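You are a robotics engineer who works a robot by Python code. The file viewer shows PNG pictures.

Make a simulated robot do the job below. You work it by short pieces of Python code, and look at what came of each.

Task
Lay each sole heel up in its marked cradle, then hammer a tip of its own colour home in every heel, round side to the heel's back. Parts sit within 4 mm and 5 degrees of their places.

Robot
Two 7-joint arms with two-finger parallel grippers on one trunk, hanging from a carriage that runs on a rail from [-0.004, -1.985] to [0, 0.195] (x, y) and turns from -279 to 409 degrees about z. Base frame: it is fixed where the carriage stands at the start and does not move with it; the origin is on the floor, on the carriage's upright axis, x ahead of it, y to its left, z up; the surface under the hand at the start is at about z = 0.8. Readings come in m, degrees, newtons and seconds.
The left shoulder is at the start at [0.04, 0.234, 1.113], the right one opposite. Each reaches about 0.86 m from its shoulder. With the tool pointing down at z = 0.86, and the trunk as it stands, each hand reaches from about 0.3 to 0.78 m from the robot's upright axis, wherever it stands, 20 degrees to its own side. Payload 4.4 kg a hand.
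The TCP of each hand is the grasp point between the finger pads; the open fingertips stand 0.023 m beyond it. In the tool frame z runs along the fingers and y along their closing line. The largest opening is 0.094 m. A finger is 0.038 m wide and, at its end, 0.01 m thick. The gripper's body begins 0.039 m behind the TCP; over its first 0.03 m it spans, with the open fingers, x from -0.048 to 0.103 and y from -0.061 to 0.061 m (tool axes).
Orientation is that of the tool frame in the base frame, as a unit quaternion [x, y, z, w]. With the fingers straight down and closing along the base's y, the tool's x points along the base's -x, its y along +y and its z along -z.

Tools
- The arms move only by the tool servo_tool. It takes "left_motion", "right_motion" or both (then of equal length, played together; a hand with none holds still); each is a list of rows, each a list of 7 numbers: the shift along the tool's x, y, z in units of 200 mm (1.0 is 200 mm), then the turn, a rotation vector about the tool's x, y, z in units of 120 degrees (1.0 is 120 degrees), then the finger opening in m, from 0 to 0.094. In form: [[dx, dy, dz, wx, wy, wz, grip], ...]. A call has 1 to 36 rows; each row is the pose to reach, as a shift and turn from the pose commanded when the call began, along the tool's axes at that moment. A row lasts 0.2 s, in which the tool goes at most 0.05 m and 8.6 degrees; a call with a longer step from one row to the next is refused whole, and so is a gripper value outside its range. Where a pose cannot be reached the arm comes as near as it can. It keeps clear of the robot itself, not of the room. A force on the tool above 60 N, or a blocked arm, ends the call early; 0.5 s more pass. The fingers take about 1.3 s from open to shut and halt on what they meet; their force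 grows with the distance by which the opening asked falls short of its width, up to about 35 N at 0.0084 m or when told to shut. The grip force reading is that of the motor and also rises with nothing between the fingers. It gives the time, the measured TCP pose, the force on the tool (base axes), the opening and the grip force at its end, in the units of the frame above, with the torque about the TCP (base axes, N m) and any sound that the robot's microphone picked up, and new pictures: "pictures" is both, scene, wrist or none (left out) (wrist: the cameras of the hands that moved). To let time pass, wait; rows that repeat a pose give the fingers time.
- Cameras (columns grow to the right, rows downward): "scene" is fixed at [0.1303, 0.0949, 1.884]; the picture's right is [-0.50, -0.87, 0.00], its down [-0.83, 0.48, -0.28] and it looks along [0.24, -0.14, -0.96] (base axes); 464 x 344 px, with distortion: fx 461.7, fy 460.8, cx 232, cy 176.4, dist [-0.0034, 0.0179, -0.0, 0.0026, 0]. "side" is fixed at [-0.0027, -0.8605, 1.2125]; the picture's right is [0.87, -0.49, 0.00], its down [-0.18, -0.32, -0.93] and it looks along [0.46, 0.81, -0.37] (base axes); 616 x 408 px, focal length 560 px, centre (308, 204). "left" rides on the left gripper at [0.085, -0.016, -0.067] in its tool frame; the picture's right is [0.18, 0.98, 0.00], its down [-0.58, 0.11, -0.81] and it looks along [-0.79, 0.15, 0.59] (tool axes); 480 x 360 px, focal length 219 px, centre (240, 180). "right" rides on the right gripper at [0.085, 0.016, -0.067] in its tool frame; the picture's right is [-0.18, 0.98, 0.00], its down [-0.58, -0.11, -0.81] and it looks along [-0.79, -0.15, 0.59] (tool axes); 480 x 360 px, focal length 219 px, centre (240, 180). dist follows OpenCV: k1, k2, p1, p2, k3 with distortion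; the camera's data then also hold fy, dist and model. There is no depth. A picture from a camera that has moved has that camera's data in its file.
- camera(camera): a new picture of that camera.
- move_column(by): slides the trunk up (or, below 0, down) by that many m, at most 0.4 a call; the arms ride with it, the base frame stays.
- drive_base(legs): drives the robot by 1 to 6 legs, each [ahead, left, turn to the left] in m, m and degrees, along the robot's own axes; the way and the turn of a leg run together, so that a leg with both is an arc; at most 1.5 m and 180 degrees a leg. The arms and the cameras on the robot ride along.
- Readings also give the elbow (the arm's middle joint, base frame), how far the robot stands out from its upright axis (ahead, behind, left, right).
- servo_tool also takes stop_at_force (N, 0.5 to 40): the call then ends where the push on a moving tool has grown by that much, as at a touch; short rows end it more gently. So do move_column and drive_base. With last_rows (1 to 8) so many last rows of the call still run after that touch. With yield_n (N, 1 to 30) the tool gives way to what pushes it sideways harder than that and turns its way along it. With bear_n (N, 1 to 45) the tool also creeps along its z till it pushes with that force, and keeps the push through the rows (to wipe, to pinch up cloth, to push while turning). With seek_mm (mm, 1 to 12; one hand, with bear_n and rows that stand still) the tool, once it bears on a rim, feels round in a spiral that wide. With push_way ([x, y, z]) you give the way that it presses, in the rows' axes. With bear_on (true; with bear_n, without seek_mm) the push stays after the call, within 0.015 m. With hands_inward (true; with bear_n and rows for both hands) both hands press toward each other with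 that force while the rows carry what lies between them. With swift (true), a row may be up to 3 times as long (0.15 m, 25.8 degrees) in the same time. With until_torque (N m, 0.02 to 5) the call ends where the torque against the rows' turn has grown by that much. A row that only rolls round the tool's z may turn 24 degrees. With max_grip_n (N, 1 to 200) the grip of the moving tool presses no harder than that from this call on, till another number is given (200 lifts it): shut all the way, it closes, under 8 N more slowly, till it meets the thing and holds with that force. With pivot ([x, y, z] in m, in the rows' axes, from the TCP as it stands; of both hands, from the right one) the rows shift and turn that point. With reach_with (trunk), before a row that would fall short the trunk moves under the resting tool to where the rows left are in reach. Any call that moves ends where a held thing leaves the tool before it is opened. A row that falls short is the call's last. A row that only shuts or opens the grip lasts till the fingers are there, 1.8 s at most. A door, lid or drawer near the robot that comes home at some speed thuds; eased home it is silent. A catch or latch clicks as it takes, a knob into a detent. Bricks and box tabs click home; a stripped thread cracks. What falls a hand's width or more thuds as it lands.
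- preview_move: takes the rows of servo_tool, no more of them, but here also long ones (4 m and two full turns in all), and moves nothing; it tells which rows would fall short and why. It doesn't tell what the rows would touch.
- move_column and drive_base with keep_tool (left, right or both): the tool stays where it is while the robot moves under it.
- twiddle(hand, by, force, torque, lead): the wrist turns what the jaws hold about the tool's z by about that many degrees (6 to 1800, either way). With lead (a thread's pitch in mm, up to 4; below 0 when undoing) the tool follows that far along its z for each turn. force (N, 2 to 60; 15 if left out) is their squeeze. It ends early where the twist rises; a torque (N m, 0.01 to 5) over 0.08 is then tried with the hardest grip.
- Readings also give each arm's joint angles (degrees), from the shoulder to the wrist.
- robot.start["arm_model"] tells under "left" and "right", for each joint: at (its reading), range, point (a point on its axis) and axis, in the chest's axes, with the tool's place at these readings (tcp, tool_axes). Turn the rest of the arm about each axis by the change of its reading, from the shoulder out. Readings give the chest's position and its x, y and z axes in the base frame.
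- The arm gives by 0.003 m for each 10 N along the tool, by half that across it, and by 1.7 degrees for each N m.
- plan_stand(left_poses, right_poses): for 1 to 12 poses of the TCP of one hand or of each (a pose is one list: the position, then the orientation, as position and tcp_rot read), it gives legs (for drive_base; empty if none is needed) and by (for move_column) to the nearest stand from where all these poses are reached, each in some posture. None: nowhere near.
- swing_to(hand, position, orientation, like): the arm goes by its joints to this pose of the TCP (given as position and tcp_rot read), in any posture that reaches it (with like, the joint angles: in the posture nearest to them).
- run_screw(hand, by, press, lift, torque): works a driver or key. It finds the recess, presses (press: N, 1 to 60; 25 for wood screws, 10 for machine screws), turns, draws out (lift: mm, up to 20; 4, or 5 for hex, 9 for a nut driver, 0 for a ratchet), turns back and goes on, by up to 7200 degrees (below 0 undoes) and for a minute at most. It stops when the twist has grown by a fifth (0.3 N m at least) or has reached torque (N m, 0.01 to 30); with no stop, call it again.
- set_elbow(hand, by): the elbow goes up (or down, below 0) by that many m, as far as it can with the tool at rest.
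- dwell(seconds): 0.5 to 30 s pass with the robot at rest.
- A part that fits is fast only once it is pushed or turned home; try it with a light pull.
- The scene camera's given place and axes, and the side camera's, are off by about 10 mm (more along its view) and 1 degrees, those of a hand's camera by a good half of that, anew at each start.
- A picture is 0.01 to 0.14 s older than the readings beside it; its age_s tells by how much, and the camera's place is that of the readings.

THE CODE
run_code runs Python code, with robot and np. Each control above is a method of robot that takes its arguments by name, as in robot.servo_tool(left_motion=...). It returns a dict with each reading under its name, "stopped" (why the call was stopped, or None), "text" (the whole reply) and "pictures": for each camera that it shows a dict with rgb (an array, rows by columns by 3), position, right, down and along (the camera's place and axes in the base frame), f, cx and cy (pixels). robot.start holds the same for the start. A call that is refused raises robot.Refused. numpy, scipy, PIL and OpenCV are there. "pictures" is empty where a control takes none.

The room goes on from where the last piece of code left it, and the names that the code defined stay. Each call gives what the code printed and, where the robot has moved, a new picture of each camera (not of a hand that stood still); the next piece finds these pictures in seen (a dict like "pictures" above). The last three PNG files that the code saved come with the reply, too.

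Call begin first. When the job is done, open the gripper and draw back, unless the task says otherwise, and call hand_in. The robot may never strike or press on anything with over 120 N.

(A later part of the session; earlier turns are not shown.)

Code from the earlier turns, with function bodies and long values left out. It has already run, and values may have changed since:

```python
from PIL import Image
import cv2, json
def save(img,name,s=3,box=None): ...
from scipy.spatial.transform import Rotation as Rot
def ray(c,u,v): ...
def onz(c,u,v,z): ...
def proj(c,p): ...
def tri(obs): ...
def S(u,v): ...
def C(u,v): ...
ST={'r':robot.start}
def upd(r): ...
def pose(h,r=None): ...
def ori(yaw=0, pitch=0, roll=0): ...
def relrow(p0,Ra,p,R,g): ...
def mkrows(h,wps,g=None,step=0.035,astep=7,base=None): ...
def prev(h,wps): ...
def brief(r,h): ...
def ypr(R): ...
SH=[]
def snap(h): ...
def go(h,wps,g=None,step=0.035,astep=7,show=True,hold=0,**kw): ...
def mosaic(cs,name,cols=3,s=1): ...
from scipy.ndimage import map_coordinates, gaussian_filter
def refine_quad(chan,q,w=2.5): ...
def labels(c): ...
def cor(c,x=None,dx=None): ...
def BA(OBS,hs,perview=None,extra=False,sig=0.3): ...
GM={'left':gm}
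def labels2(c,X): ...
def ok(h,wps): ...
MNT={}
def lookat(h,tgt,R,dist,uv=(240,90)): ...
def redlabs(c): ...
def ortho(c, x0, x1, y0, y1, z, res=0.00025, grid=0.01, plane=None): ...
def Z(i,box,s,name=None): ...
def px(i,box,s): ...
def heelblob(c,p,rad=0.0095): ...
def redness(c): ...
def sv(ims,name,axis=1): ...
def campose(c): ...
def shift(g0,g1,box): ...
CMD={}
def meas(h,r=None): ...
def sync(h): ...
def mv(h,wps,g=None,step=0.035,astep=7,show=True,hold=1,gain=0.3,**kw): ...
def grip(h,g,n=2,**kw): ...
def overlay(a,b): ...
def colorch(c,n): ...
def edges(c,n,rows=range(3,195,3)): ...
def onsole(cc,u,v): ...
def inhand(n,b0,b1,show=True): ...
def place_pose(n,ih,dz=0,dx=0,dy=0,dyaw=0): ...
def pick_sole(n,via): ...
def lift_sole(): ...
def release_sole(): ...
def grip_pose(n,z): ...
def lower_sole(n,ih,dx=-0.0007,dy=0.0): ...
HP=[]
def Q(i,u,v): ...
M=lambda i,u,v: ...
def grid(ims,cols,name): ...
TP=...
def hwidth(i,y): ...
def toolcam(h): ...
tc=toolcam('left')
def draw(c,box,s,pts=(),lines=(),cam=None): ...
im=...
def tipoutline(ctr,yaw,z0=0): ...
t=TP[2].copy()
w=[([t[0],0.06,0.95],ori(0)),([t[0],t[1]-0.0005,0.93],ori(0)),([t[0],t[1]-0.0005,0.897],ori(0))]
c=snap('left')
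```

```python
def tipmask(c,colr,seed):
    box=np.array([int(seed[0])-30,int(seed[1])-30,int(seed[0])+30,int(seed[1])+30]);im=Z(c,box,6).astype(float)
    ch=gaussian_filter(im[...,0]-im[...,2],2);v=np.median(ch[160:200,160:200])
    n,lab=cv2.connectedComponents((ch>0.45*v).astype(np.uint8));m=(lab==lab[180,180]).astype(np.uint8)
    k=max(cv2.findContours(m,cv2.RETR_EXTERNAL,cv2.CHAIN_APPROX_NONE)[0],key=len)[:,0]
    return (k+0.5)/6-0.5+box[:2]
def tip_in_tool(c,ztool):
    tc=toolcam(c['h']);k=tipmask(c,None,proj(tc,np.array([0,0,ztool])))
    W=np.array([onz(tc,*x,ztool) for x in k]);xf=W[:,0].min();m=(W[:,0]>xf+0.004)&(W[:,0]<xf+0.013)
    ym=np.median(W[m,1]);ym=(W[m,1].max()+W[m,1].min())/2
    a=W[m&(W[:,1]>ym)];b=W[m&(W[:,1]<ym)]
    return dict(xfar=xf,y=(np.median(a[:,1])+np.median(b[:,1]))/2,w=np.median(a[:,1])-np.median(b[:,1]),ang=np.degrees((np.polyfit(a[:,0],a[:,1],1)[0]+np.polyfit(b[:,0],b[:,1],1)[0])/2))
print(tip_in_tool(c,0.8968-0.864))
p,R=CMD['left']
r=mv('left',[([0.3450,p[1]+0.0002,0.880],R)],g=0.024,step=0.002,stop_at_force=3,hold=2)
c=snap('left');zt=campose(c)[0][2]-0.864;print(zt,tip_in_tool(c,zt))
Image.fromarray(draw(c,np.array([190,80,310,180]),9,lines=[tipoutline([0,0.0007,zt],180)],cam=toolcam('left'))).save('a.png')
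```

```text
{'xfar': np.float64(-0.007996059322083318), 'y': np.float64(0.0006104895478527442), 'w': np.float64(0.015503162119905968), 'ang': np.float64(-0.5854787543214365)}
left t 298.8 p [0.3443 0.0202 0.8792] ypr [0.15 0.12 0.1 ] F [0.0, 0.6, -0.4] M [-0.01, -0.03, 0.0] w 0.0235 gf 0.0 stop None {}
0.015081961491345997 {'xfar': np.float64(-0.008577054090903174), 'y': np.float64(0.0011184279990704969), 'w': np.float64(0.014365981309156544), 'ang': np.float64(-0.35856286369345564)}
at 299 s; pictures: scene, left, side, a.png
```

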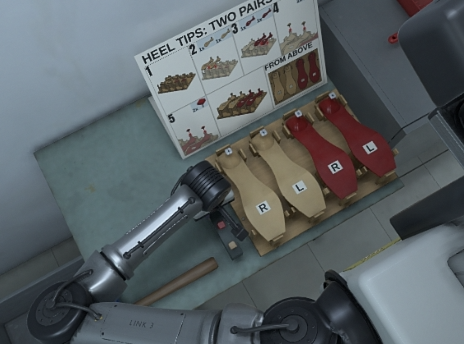

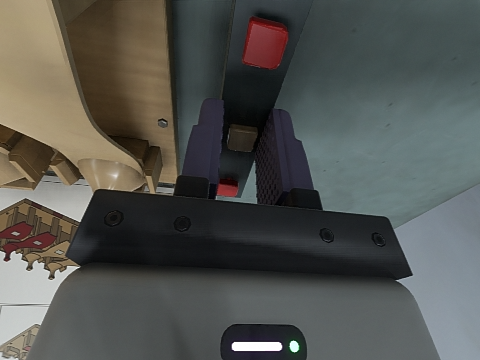

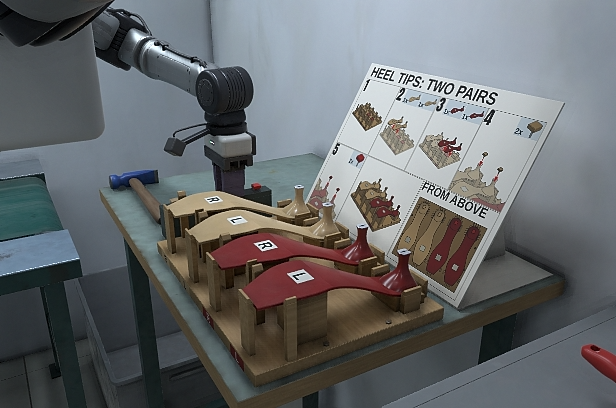

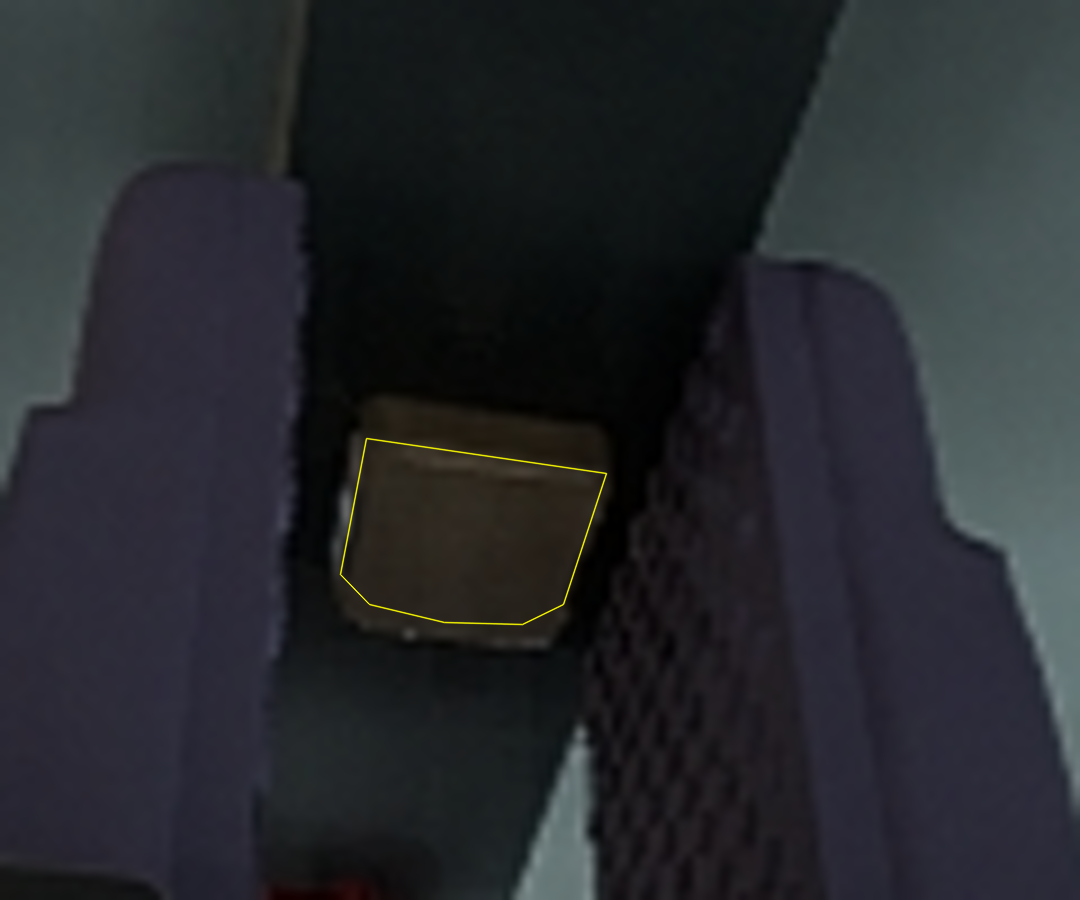

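```python
b0=snap('left');grip('left',0.0,max_grip_n=15);b1=snap('left')
p,R=CMD['left']
r=mv('left',[(p+[0,0,0.022],R)],step=0.0015,stop_at_force=5,hold=1)
b2=snap('left')
if not r['stopped']: mv('left',[(p+[0,0,0.07],R)],step=0.015)
b3=snap('left')
grid([(Z(b,(200,85,290,165),8).astype(float)*1.8).clip(0,255).astype(np.uint8) for b in(b0,b1,b2,b3)],2,'a.png')
```

```text
left t 300.2 p [0.3446 0.0203 0.8794] ypr [0.11 0.11 0.11] F [-0.3, 0.3, -1.1] M [0.0, -0.01, -0.01] w 0.0141 gf 13.3 stop None
left t 303.6 p [0.3448 0.021  0.903 ] ypr [0.12 0.05 0.16] F [-0.5, 0.5, 0.0] M [-0.02, -0.01, -0.03] w 0.0141 gf 13.0 stop None {}
left t 304.9 p [0.3448 0.0215 0.9483] ypr [0.09 0.15 0.17] F [-0.3, -0.7, 0.2] M [0.0, -0.02, 0.0] w 0.0141 gf 12.9 stop None {}
at 305 s; pictures: scene, left, side, a.png
```

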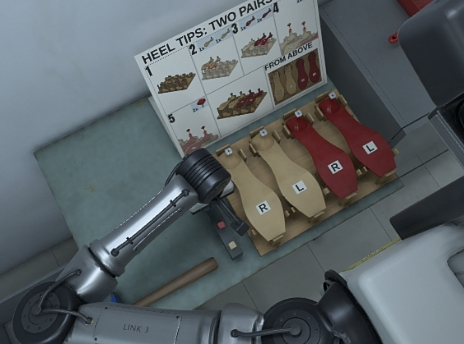

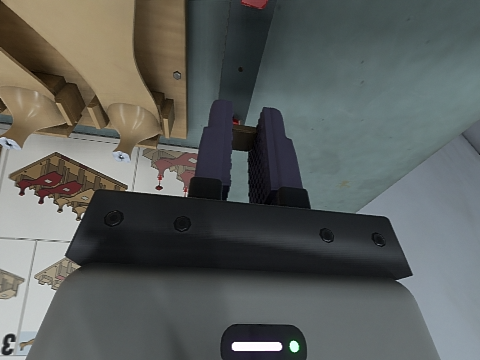

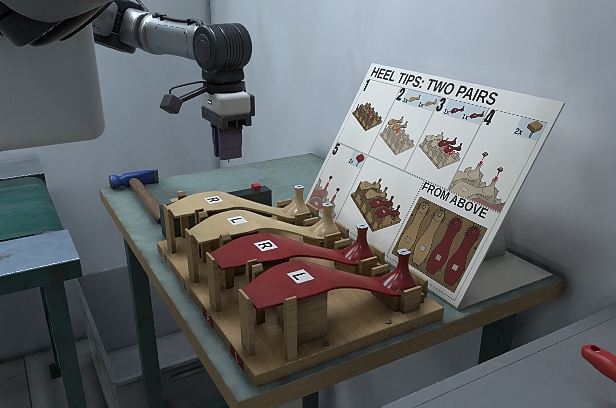

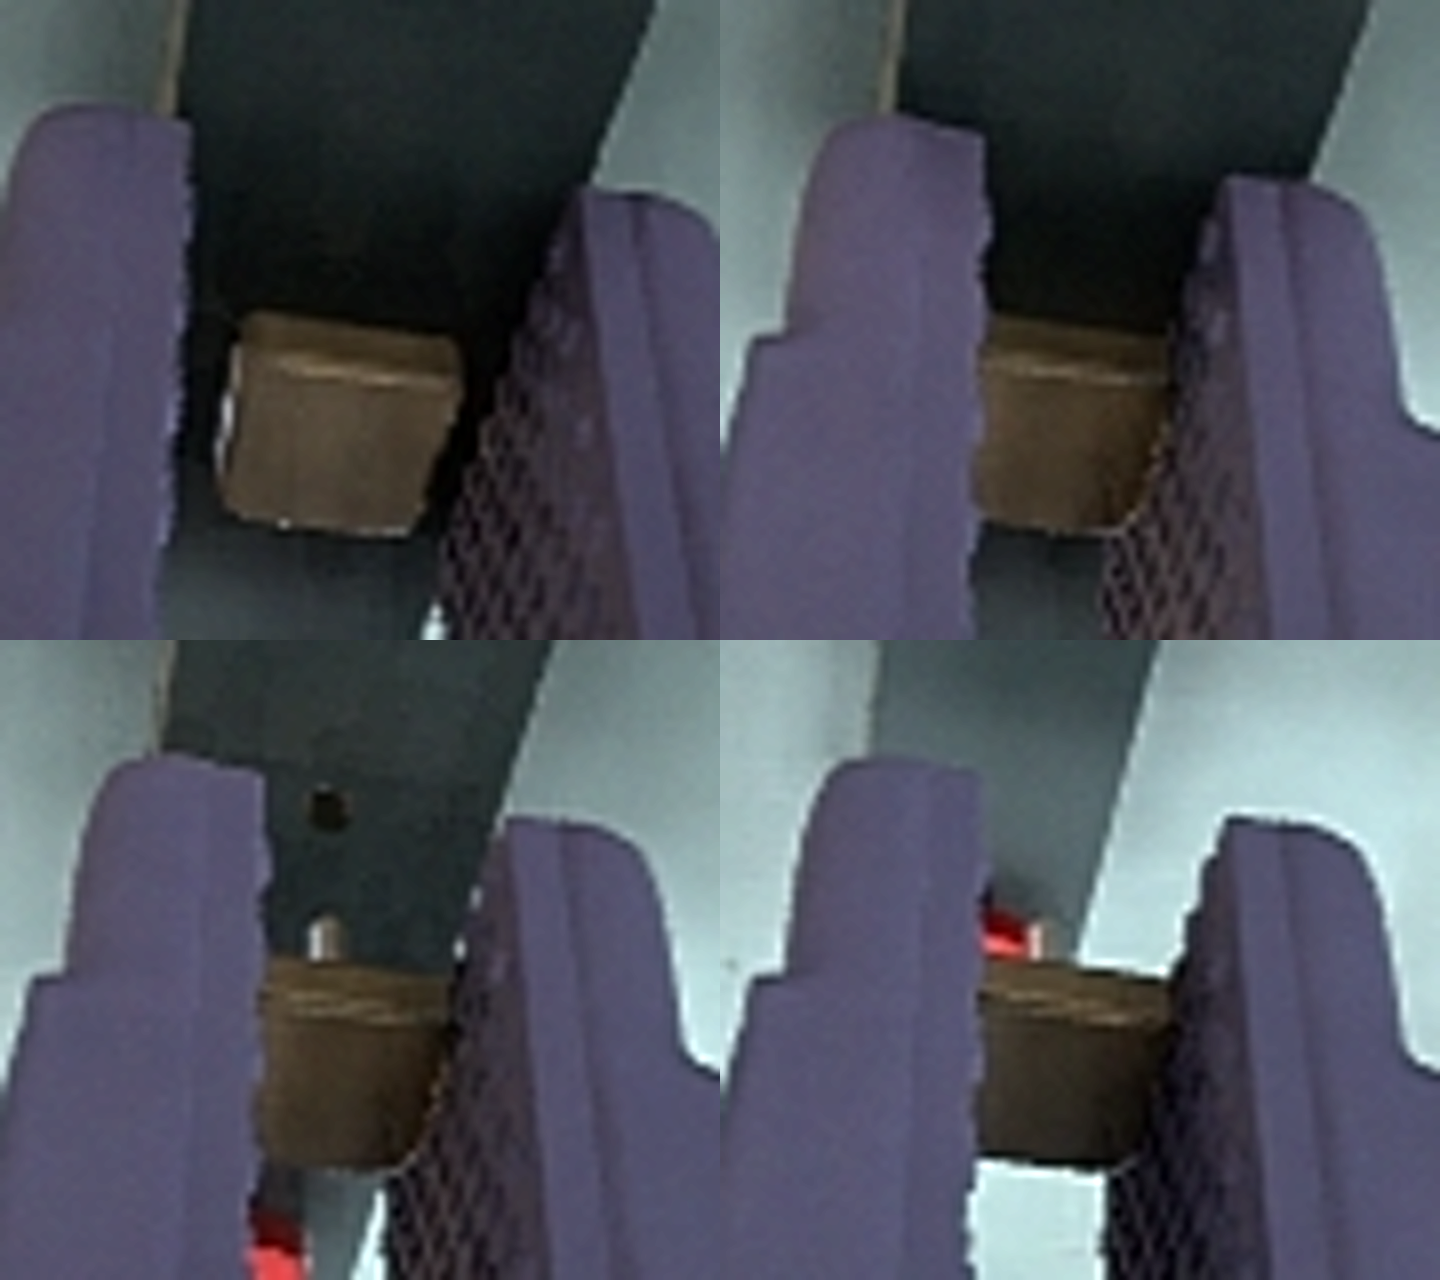

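```python
tc=toolcam('left')
o,d=ray(tc,240.5,119.0);pe=o+d*(-0.001-o[0])/d[0];print('pin end',pe)
h=HP[0]
w=[([0.40,-0.03,0.95],ori(0)),([h[0]-0.0005,h[1]-0.0007,0.95],ori(0)),([h[0]-0.0005,h[1]-0.0007,0.932],ori(0))]
if ok('left',w): mv('left',w,step=0.02,hold=3)
w=[([0.43,-0.42,1.1],ori(80,-10)),([0.43,-0.30,0.96],ori(90,-15)),([0.43,-0.205,0.94],ori(90,-15))]
if ok('right',w): mv('right',w,hold=3)
a=snap('left');b=snap('right')
Z(a,(200,75,290,155),10,'a.png');save(b['rgb'][::-1,::-1],'b.png',3)
```

```text
pin end [-0.001   0.0004  0.034 ]
left t 307.1 p [ 0.4289 -0.0764  0.9332] ypr [-0.43  0.07 -0.48] F [-0.3, 0.5, -0.3] M [0.02, -0.04, 0.03] w 0.0141 gf 13.2 stop None {}
right t 312.4 p [ 0.4291 -0.2053  0.9404] ypr [ 90.3  -15.04   0.09] F [0.4, 0.2, -0.4] M [0.01, -0.01, 0.02] w 0.0941 gf 0.0 stop None {}
at 312 s; pictures: scene, right, left, side, a.png, b.png
```

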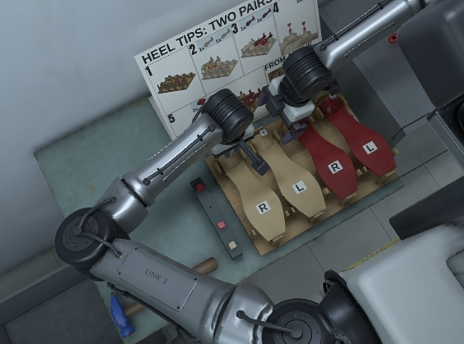

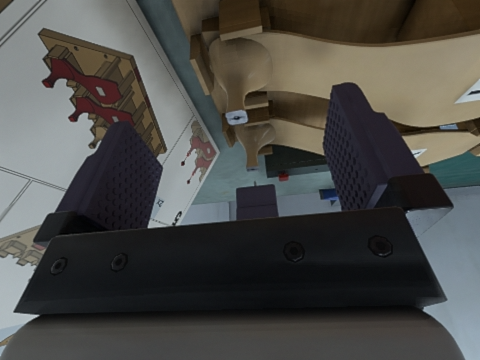

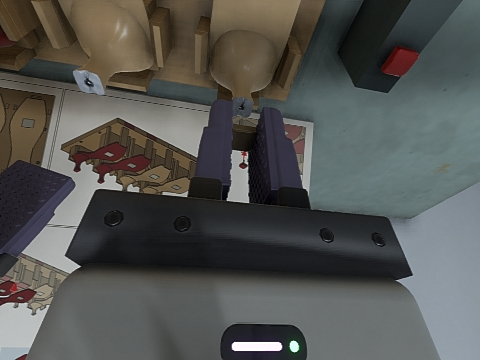

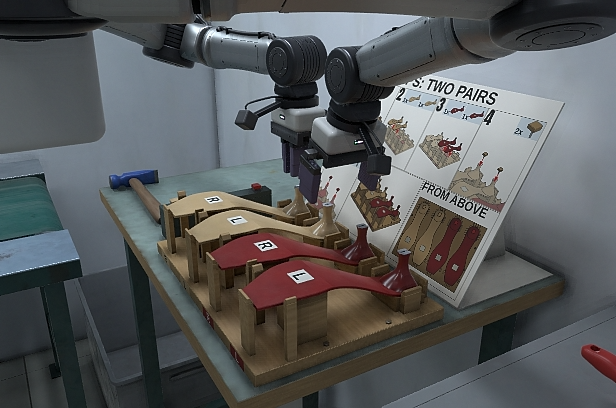

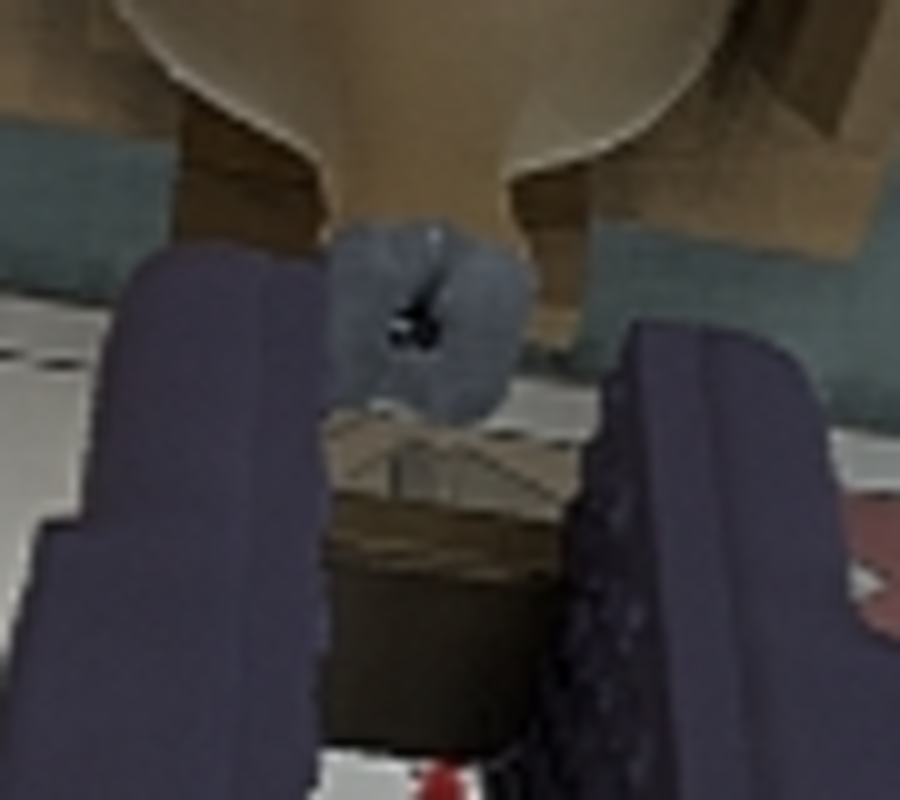

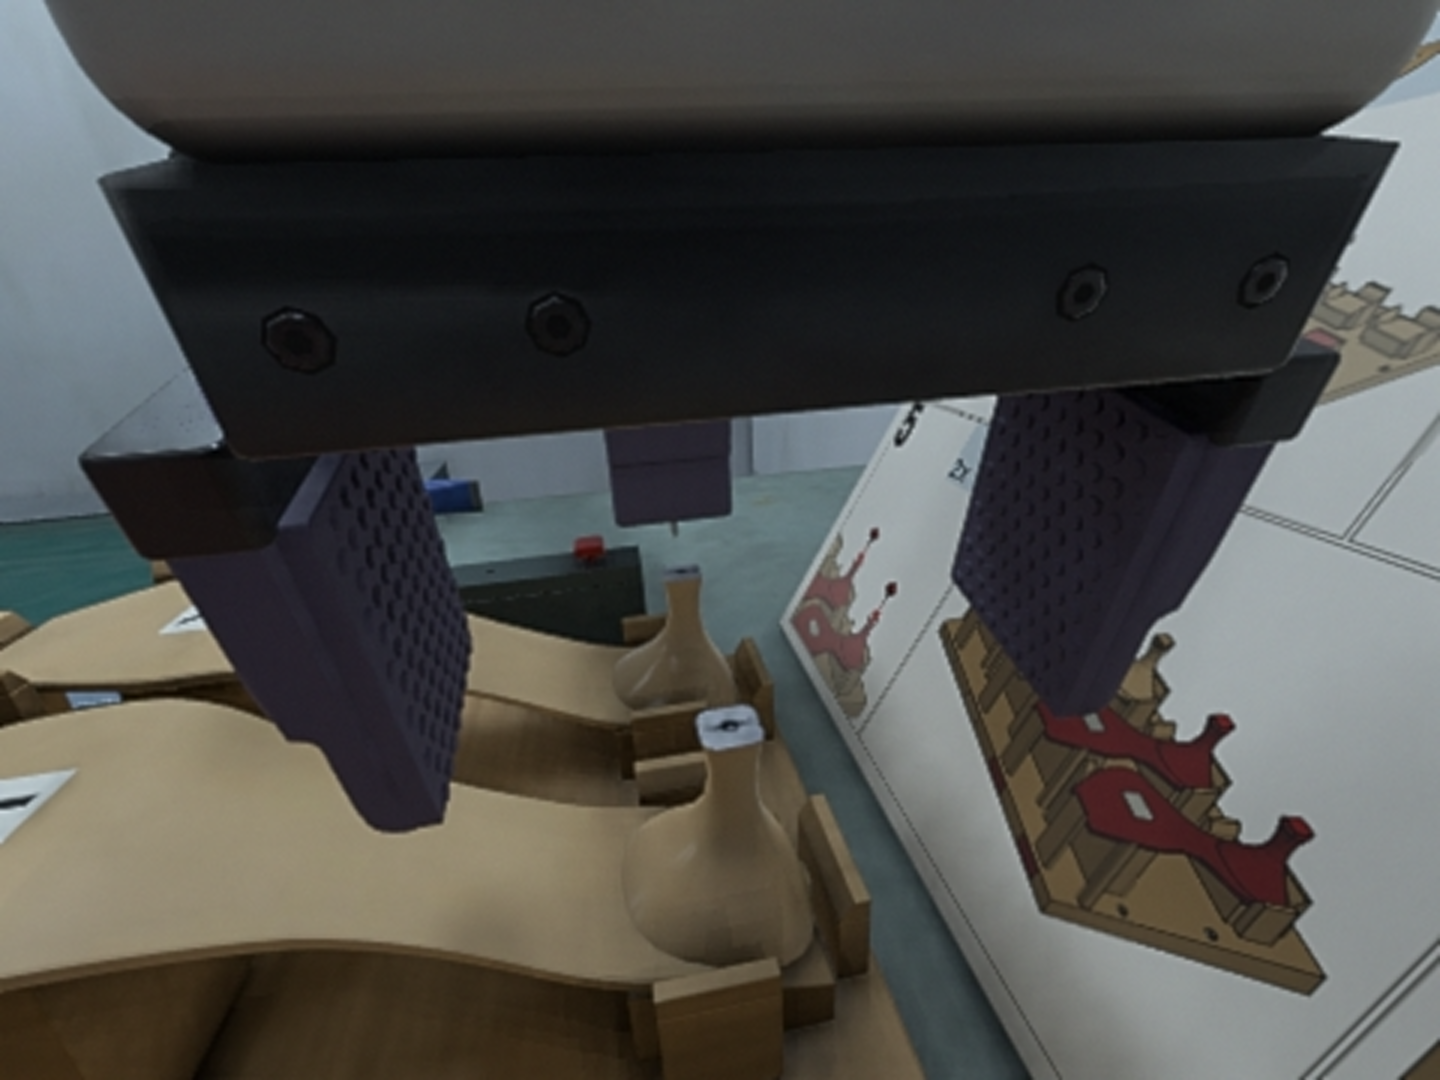

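```python
ph,e1=tri([(cor(a),240.7,107.3),(cor(b),251.7,169)]);pp,e2=tri([(cor(a),241.4,119),(cor(b),254.7,181)])
print(ph,e1,pp,e2,ph-pp)
p,R=CMD['left'];d=ph-pp
mv('left',[(p+d+[0,0,0.0035],ori(0))],step=0.002,stop_at_force=3,hold=3,gain=0)
def look2(ph,name='a.png',s=16):
    a=snap('left');b=snap('right');ims=[];boxes=[]
    for c in(a,b):
        u,v=np.round(proj(cor(c),ph)).astype(int);box=np.array([u-22,v-20,u+22,v+24]);boxes.append(box)
        im=Z(c,box,s).astype(float);im=(255*(im/255)**0.7).clip(0,255).astype(np.uint8)
        for k in range(0,44,4):
            cv2.putText(im,str(box[0]+k),(int((k+0.5)*s)-14,14),0,0.42,(255,255,0),1);cv2.line(im,(int((k+0.5)*s),18),(int((k+0.5)*s),28),(255,255,0),1)
            cv2.putText(im,str(box[1]+k),(0,int((k+0.5)*s)+4),0,0.42,(255,255,0),1);cv2.line(im,(30,int((k+0.5)*s)),(40,int((k+0.5)*s)),(255,255,0),1)
        ims.append(im)
    sv(ims,name);W=44*s
    def pk(x,y):
        k=int(x>=W);return (cor((a,b)[k]),boxes[k][0]+(x-k*W+0.5)/s-0.5,boxes[k][1]+(y+0.5)/s-0.5)
    return pk
pk=look2(ph)
```

```text
[ 0.432  -0.0762  0.884 ] [0.46, 0.46] [ 0.4299 -0.076   0.8984] [0.57, 0.57] [ 0.0021 -0.0002 -0.0144]
left t 314.3 p [ 0.4324 -0.0776  0.9221] ypr [-0.05 -0.19 -0.26] F [-0.1, -0.1, -0.3] M [-0.04, 0.0, 0.0] w 0.0141 gf 12.3 stop None {}
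at 314 s; pictures: scene, left, side, a.png
```

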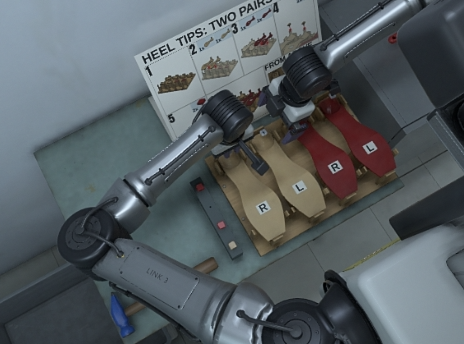

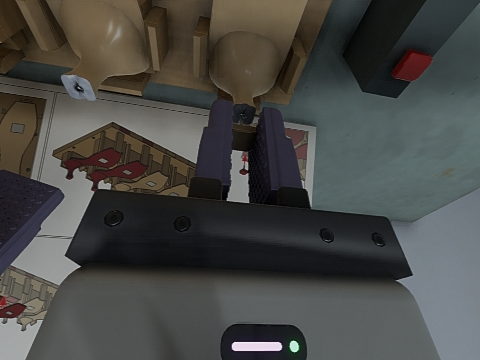

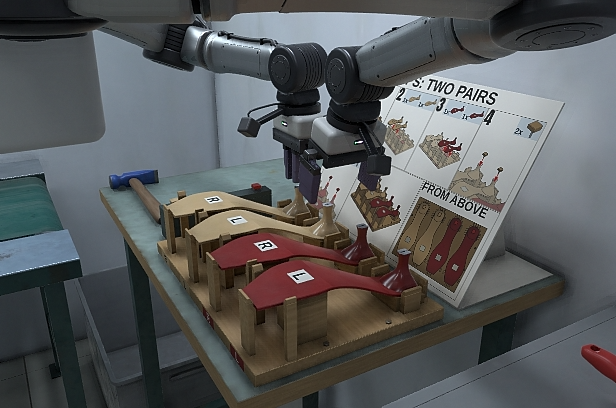

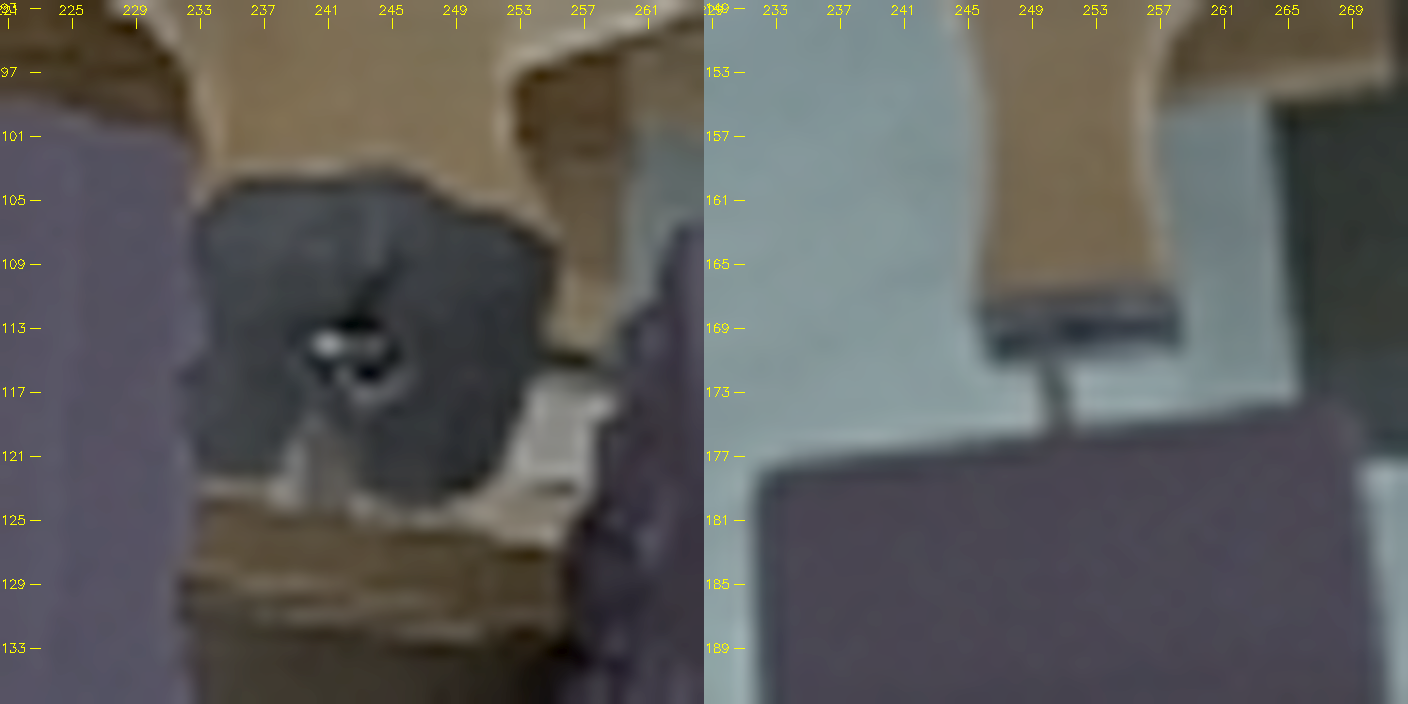

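```python
ph,e1=tri([pk(355,350),pk(1080,326)]);pp,e2=tri([pk(328,420),pk(1050,356)]);d=ph-pp;print(ph,e1,pp,e2,d*1000)
p,R=CMD['left']
mv('left',[(p+[d[0]*0.8,d[1]*0.8,-0.0005],R)],step=0.001,hold=3,gain=0)
pk=look2(ph)
```

```text
[ 0.432  -0.0763  0.8843] [0.87, 0.87] [ 0.434  -0.0769  0.8864] [0.69, 0.69] [-1.9991  0.6523 -2.1269]
left t 315.4 p [ 0.4312 -0.0763  0.9223] ypr [-0.11 -0.12 -0.24] F [-0.2, 0.9, -0.6] M [0.01, 0.03, 0.02] w 0.0141 gf 13.3 stop None {}
at 315 s; pictures: scene, side, a.png
```

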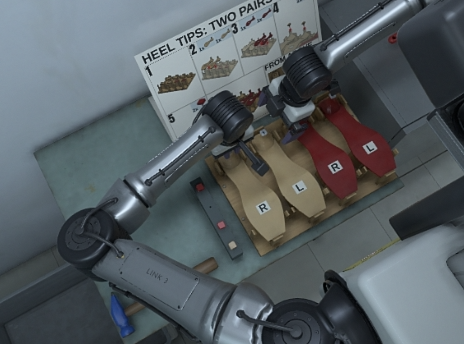

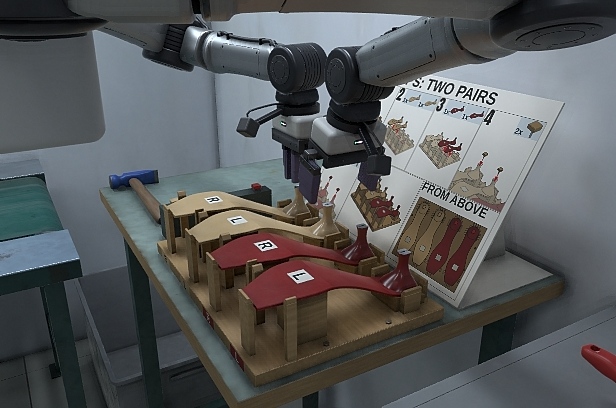

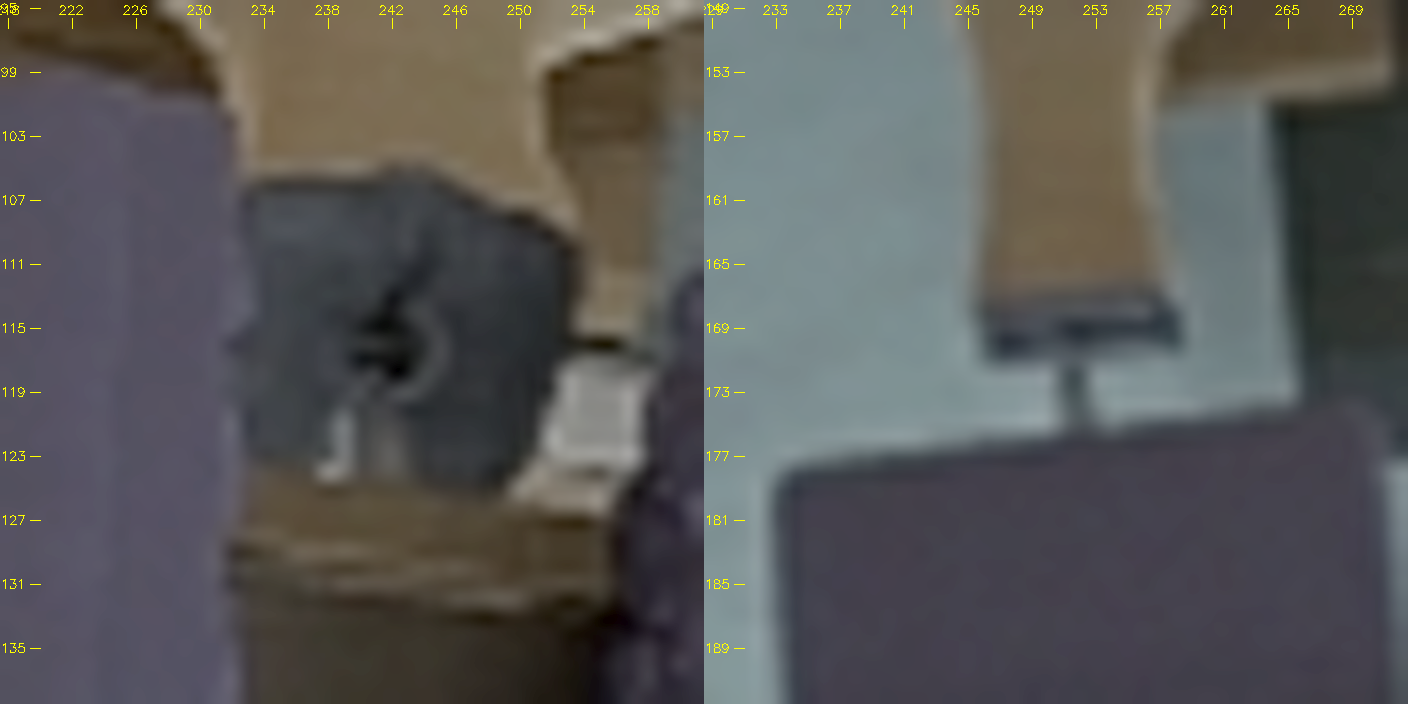

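```python
ph,e1=tri([pk(385,352),pk(1080,328)]);pp,e2=tri([pk(372,392),pk(1073,356)]);d=ph-pp;print(ph,e1,pp,e2,d*1000)
p,R=CMD['left'];p=p+[d[0]*0.6,d[1]*0.8,0];print(p)
r=mv('left',[(p,R),(p+[0,0,-0.012],R)],step=0.0005,stop_at_force=3,hold=1,gain=0)
pk=look2(ph)
```

```text
[ 0.4322 -0.0751  0.884 ] [0.99, 0.99] [ 0.4327 -0.0755  0.8861] [0.86, 0.86] [-0.4861  0.4026 -2.108 ]
[ 0.4303 -0.0759  0.921 ]
left t 320.8 p [ 0.4304 -0.0757  0.9095] ypr [-0.1  -0.1  -0.32] F [0.3, -0.1, 0.2] M [0.01, 0.05, 0.01] w 0.0141 gf 12.8 stop None {}
at 321 s; pictures: scene, left, side, a.png
```

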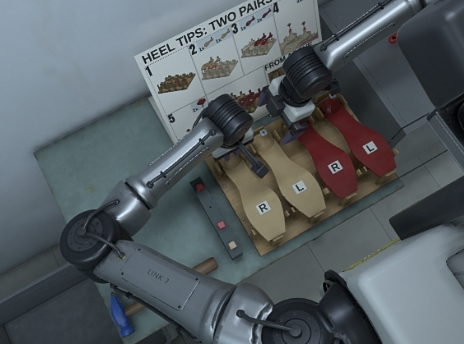

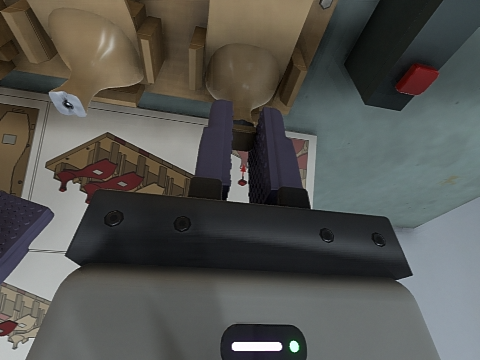

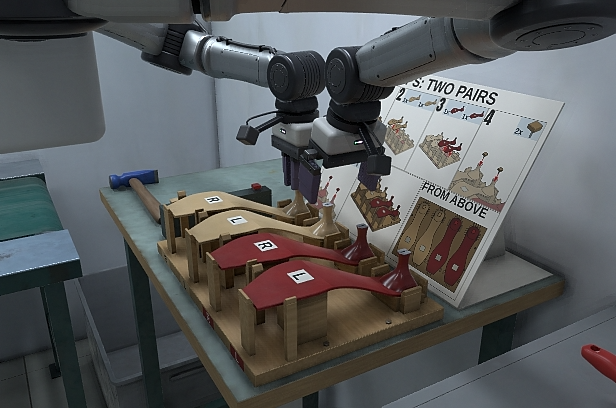

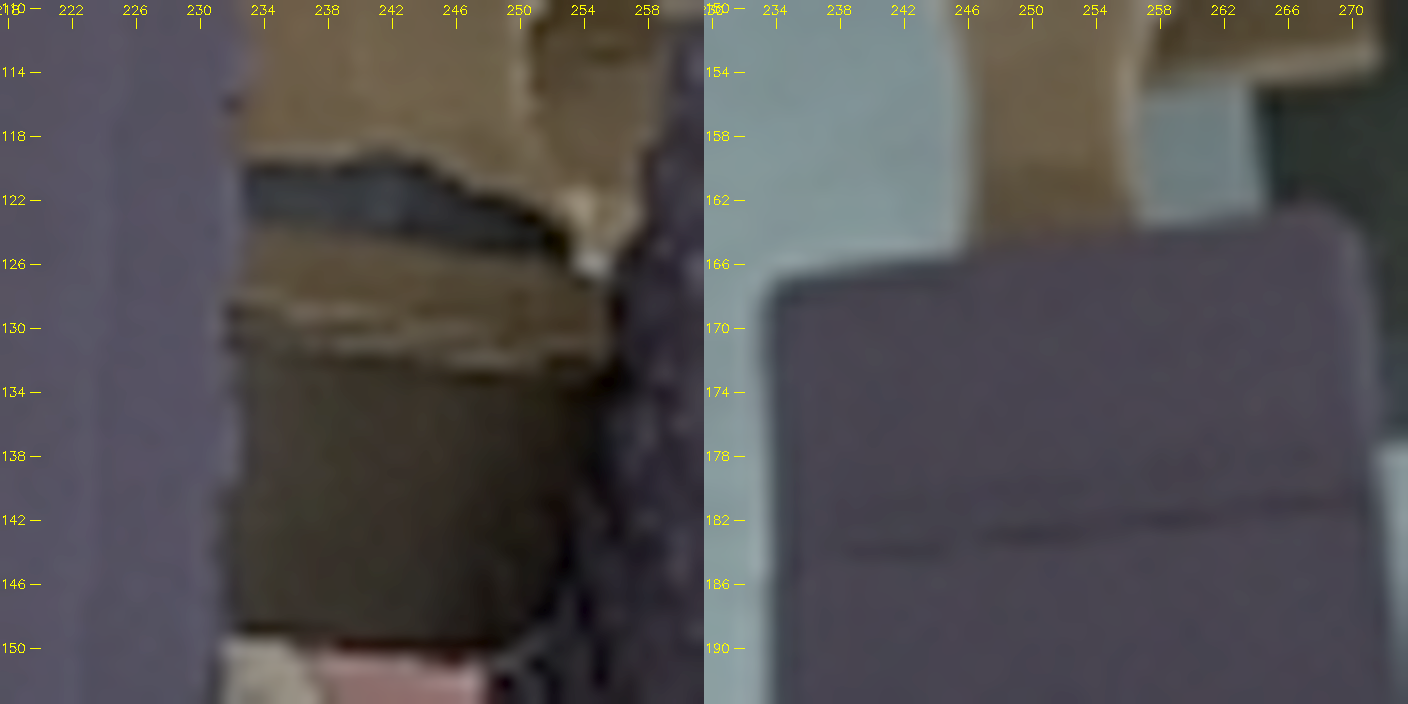

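```python
p,R=CMD['left']
r=mv('left',[(p+[0,0,-0.004],R)],step=0.0003,stop_at_force=3,hold=2,gain=0)
pk=look2(ph)
```

```text
left t 323.6 p [ 0.4308 -0.0762  0.9081] ypr [-0.07 -0.11 -0.37] F [-0.3, -0.2, 0.9] M [-0.02, -0.02, 0.0] w 0.0141 gf 12.0 stop stopped in row 11 (left hand): the force on the tool changed by as much as was asked; the commanded pose now lies on the row's line, as far along as the tool got {}
at 324 s; pictures: scene, side, a.png
```

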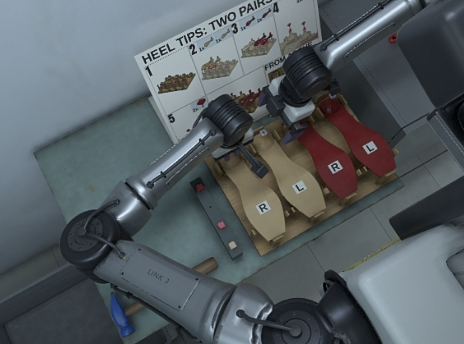

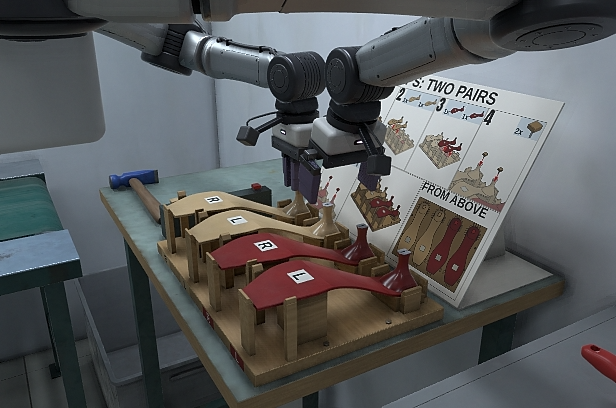

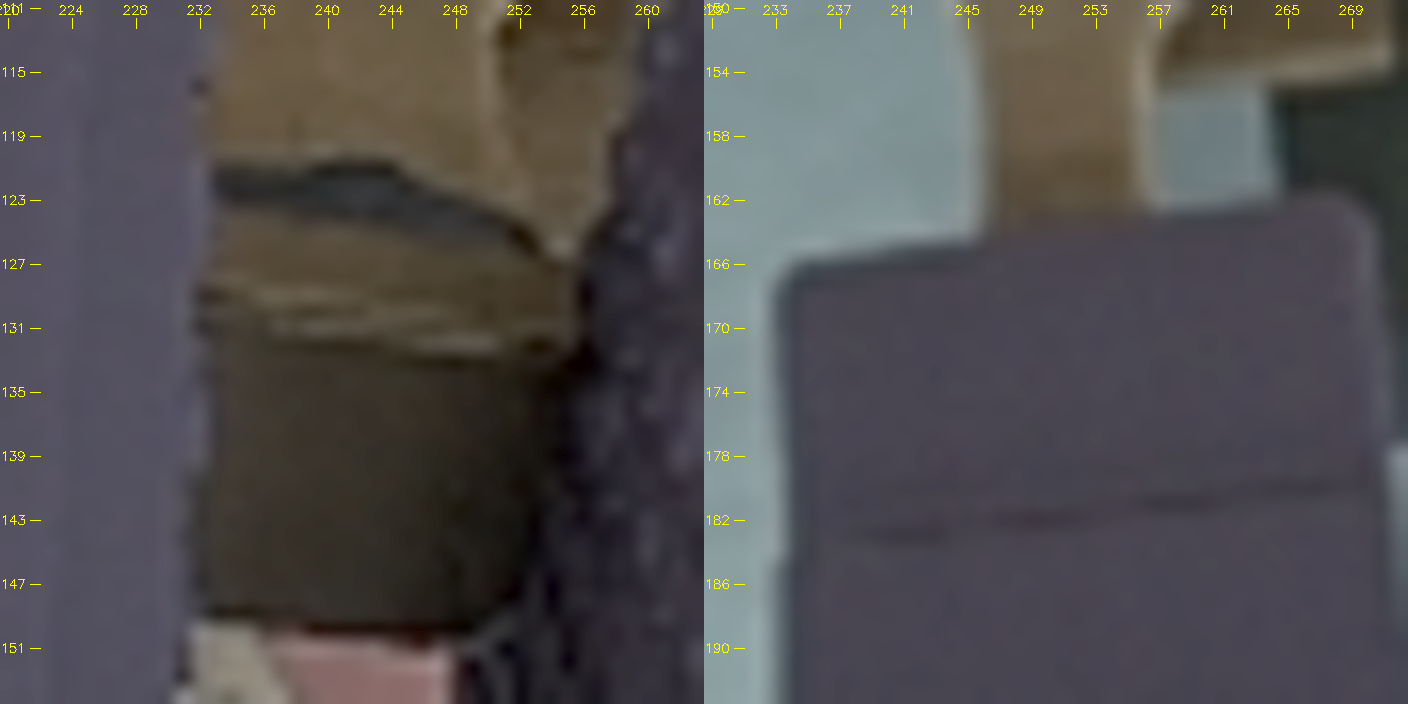

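```python
b0=snap('left');grip('left',0.024,n=2);b1=snap('left')
p,R=CMD['left']
mv('left',[(p+[0,0,0.03],R)],step=0.006,hold=2)
b2=snap('left')
grid([(255*(Z(b,(210,90,280,160),8)/255)**0.7).clip(0,255).astype(np.uint8) for b in(b0,b1,b2)],3,'b.png')
pk=look2(ph+[0,0,0.003])
```

```text
left t 324.6 p [ 0.4302 -0.0759  0.9087] ypr [-0.11 -0.11 -0.34] F [-0.4, 0.3, -0.9] M [0.04, 0.01, -0.02] w 0.024 gf 0.1 stop None
left t 326.0 p [ 0.4307 -0.077   0.9387] ypr [-0.06 -0.1  -0.26] F [0.6, 0.1, -0.5] M [0.04, 0.01, 0.0] w 0.024 gf 0.1 stop None {}
at 326 s; pictures: scene, left, side, b.png, a.png
```

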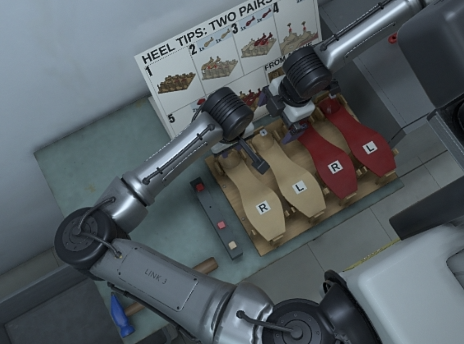

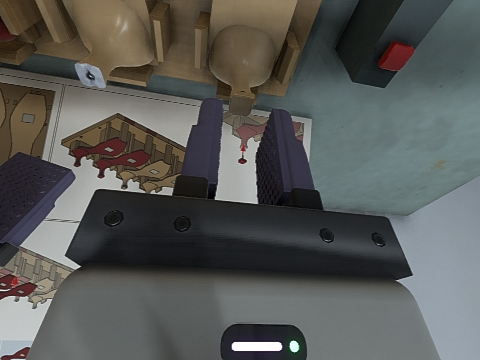

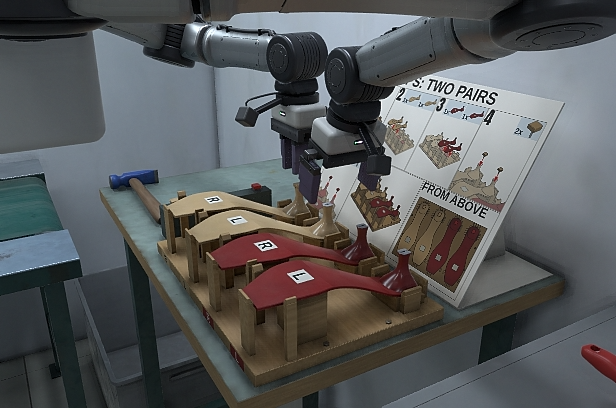

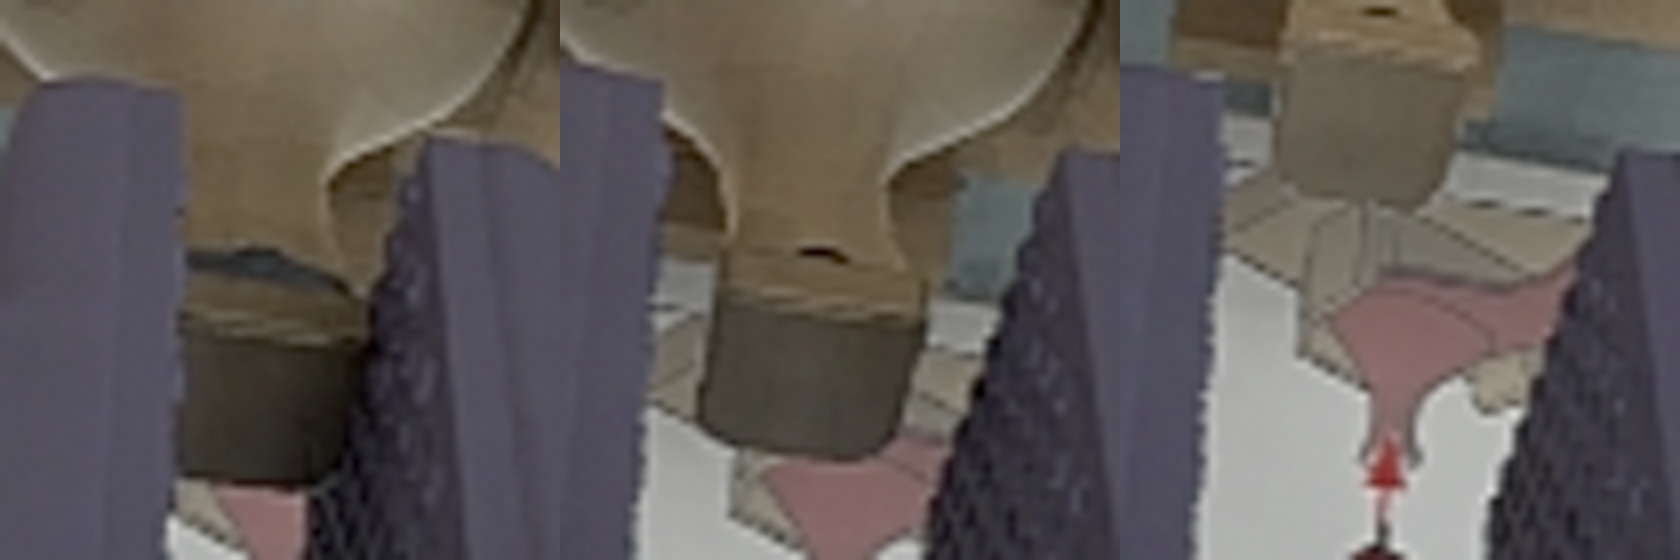

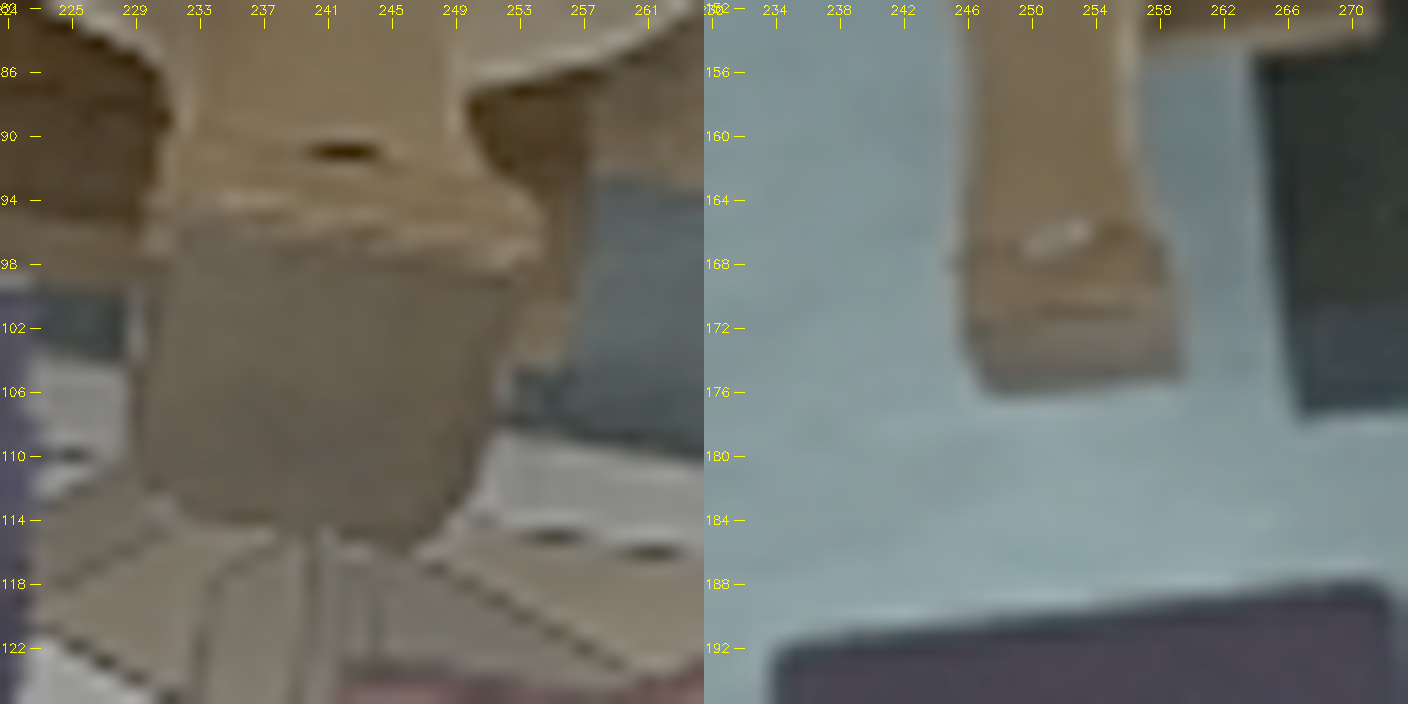

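```python
REF0=snap('right')
mv('right',[([0.43,-0.30,0.96],ori(90,-15))])
t=TP[0].copy();t[0]=0.2443;t[1]=0.0208
w=[([0.42,-0.04,0.96],ori(0)),([t[0],t[1],0.96],ori(0)),([t[0],t[1]-0.0005,0.897],ori(0))]
print(ok('left',w+[([t[0],t[1]-0.0005,0.879],ori(0))]))
```

```text
right t 327.3 p [ 0.4295 -0.2999  0.9596] ypr [ 90.33 -15.09   0.1 ] F [-0.4, -0.5, -0.9] M [0.01, -0.01, 0.01] w 0.0941 gf 0.0 stop None {}
left hand would fall short: row 2, 3, 4 (row 2: joint 4 at its end (1 is at the shoulder); short by 0.055 m and 0.0 degrees; another posture of the arm reaches the last pose; with reach_with the robot looks for a place from which the rows are in reach)
False
at 327 s; pictures: scene, right, side
```

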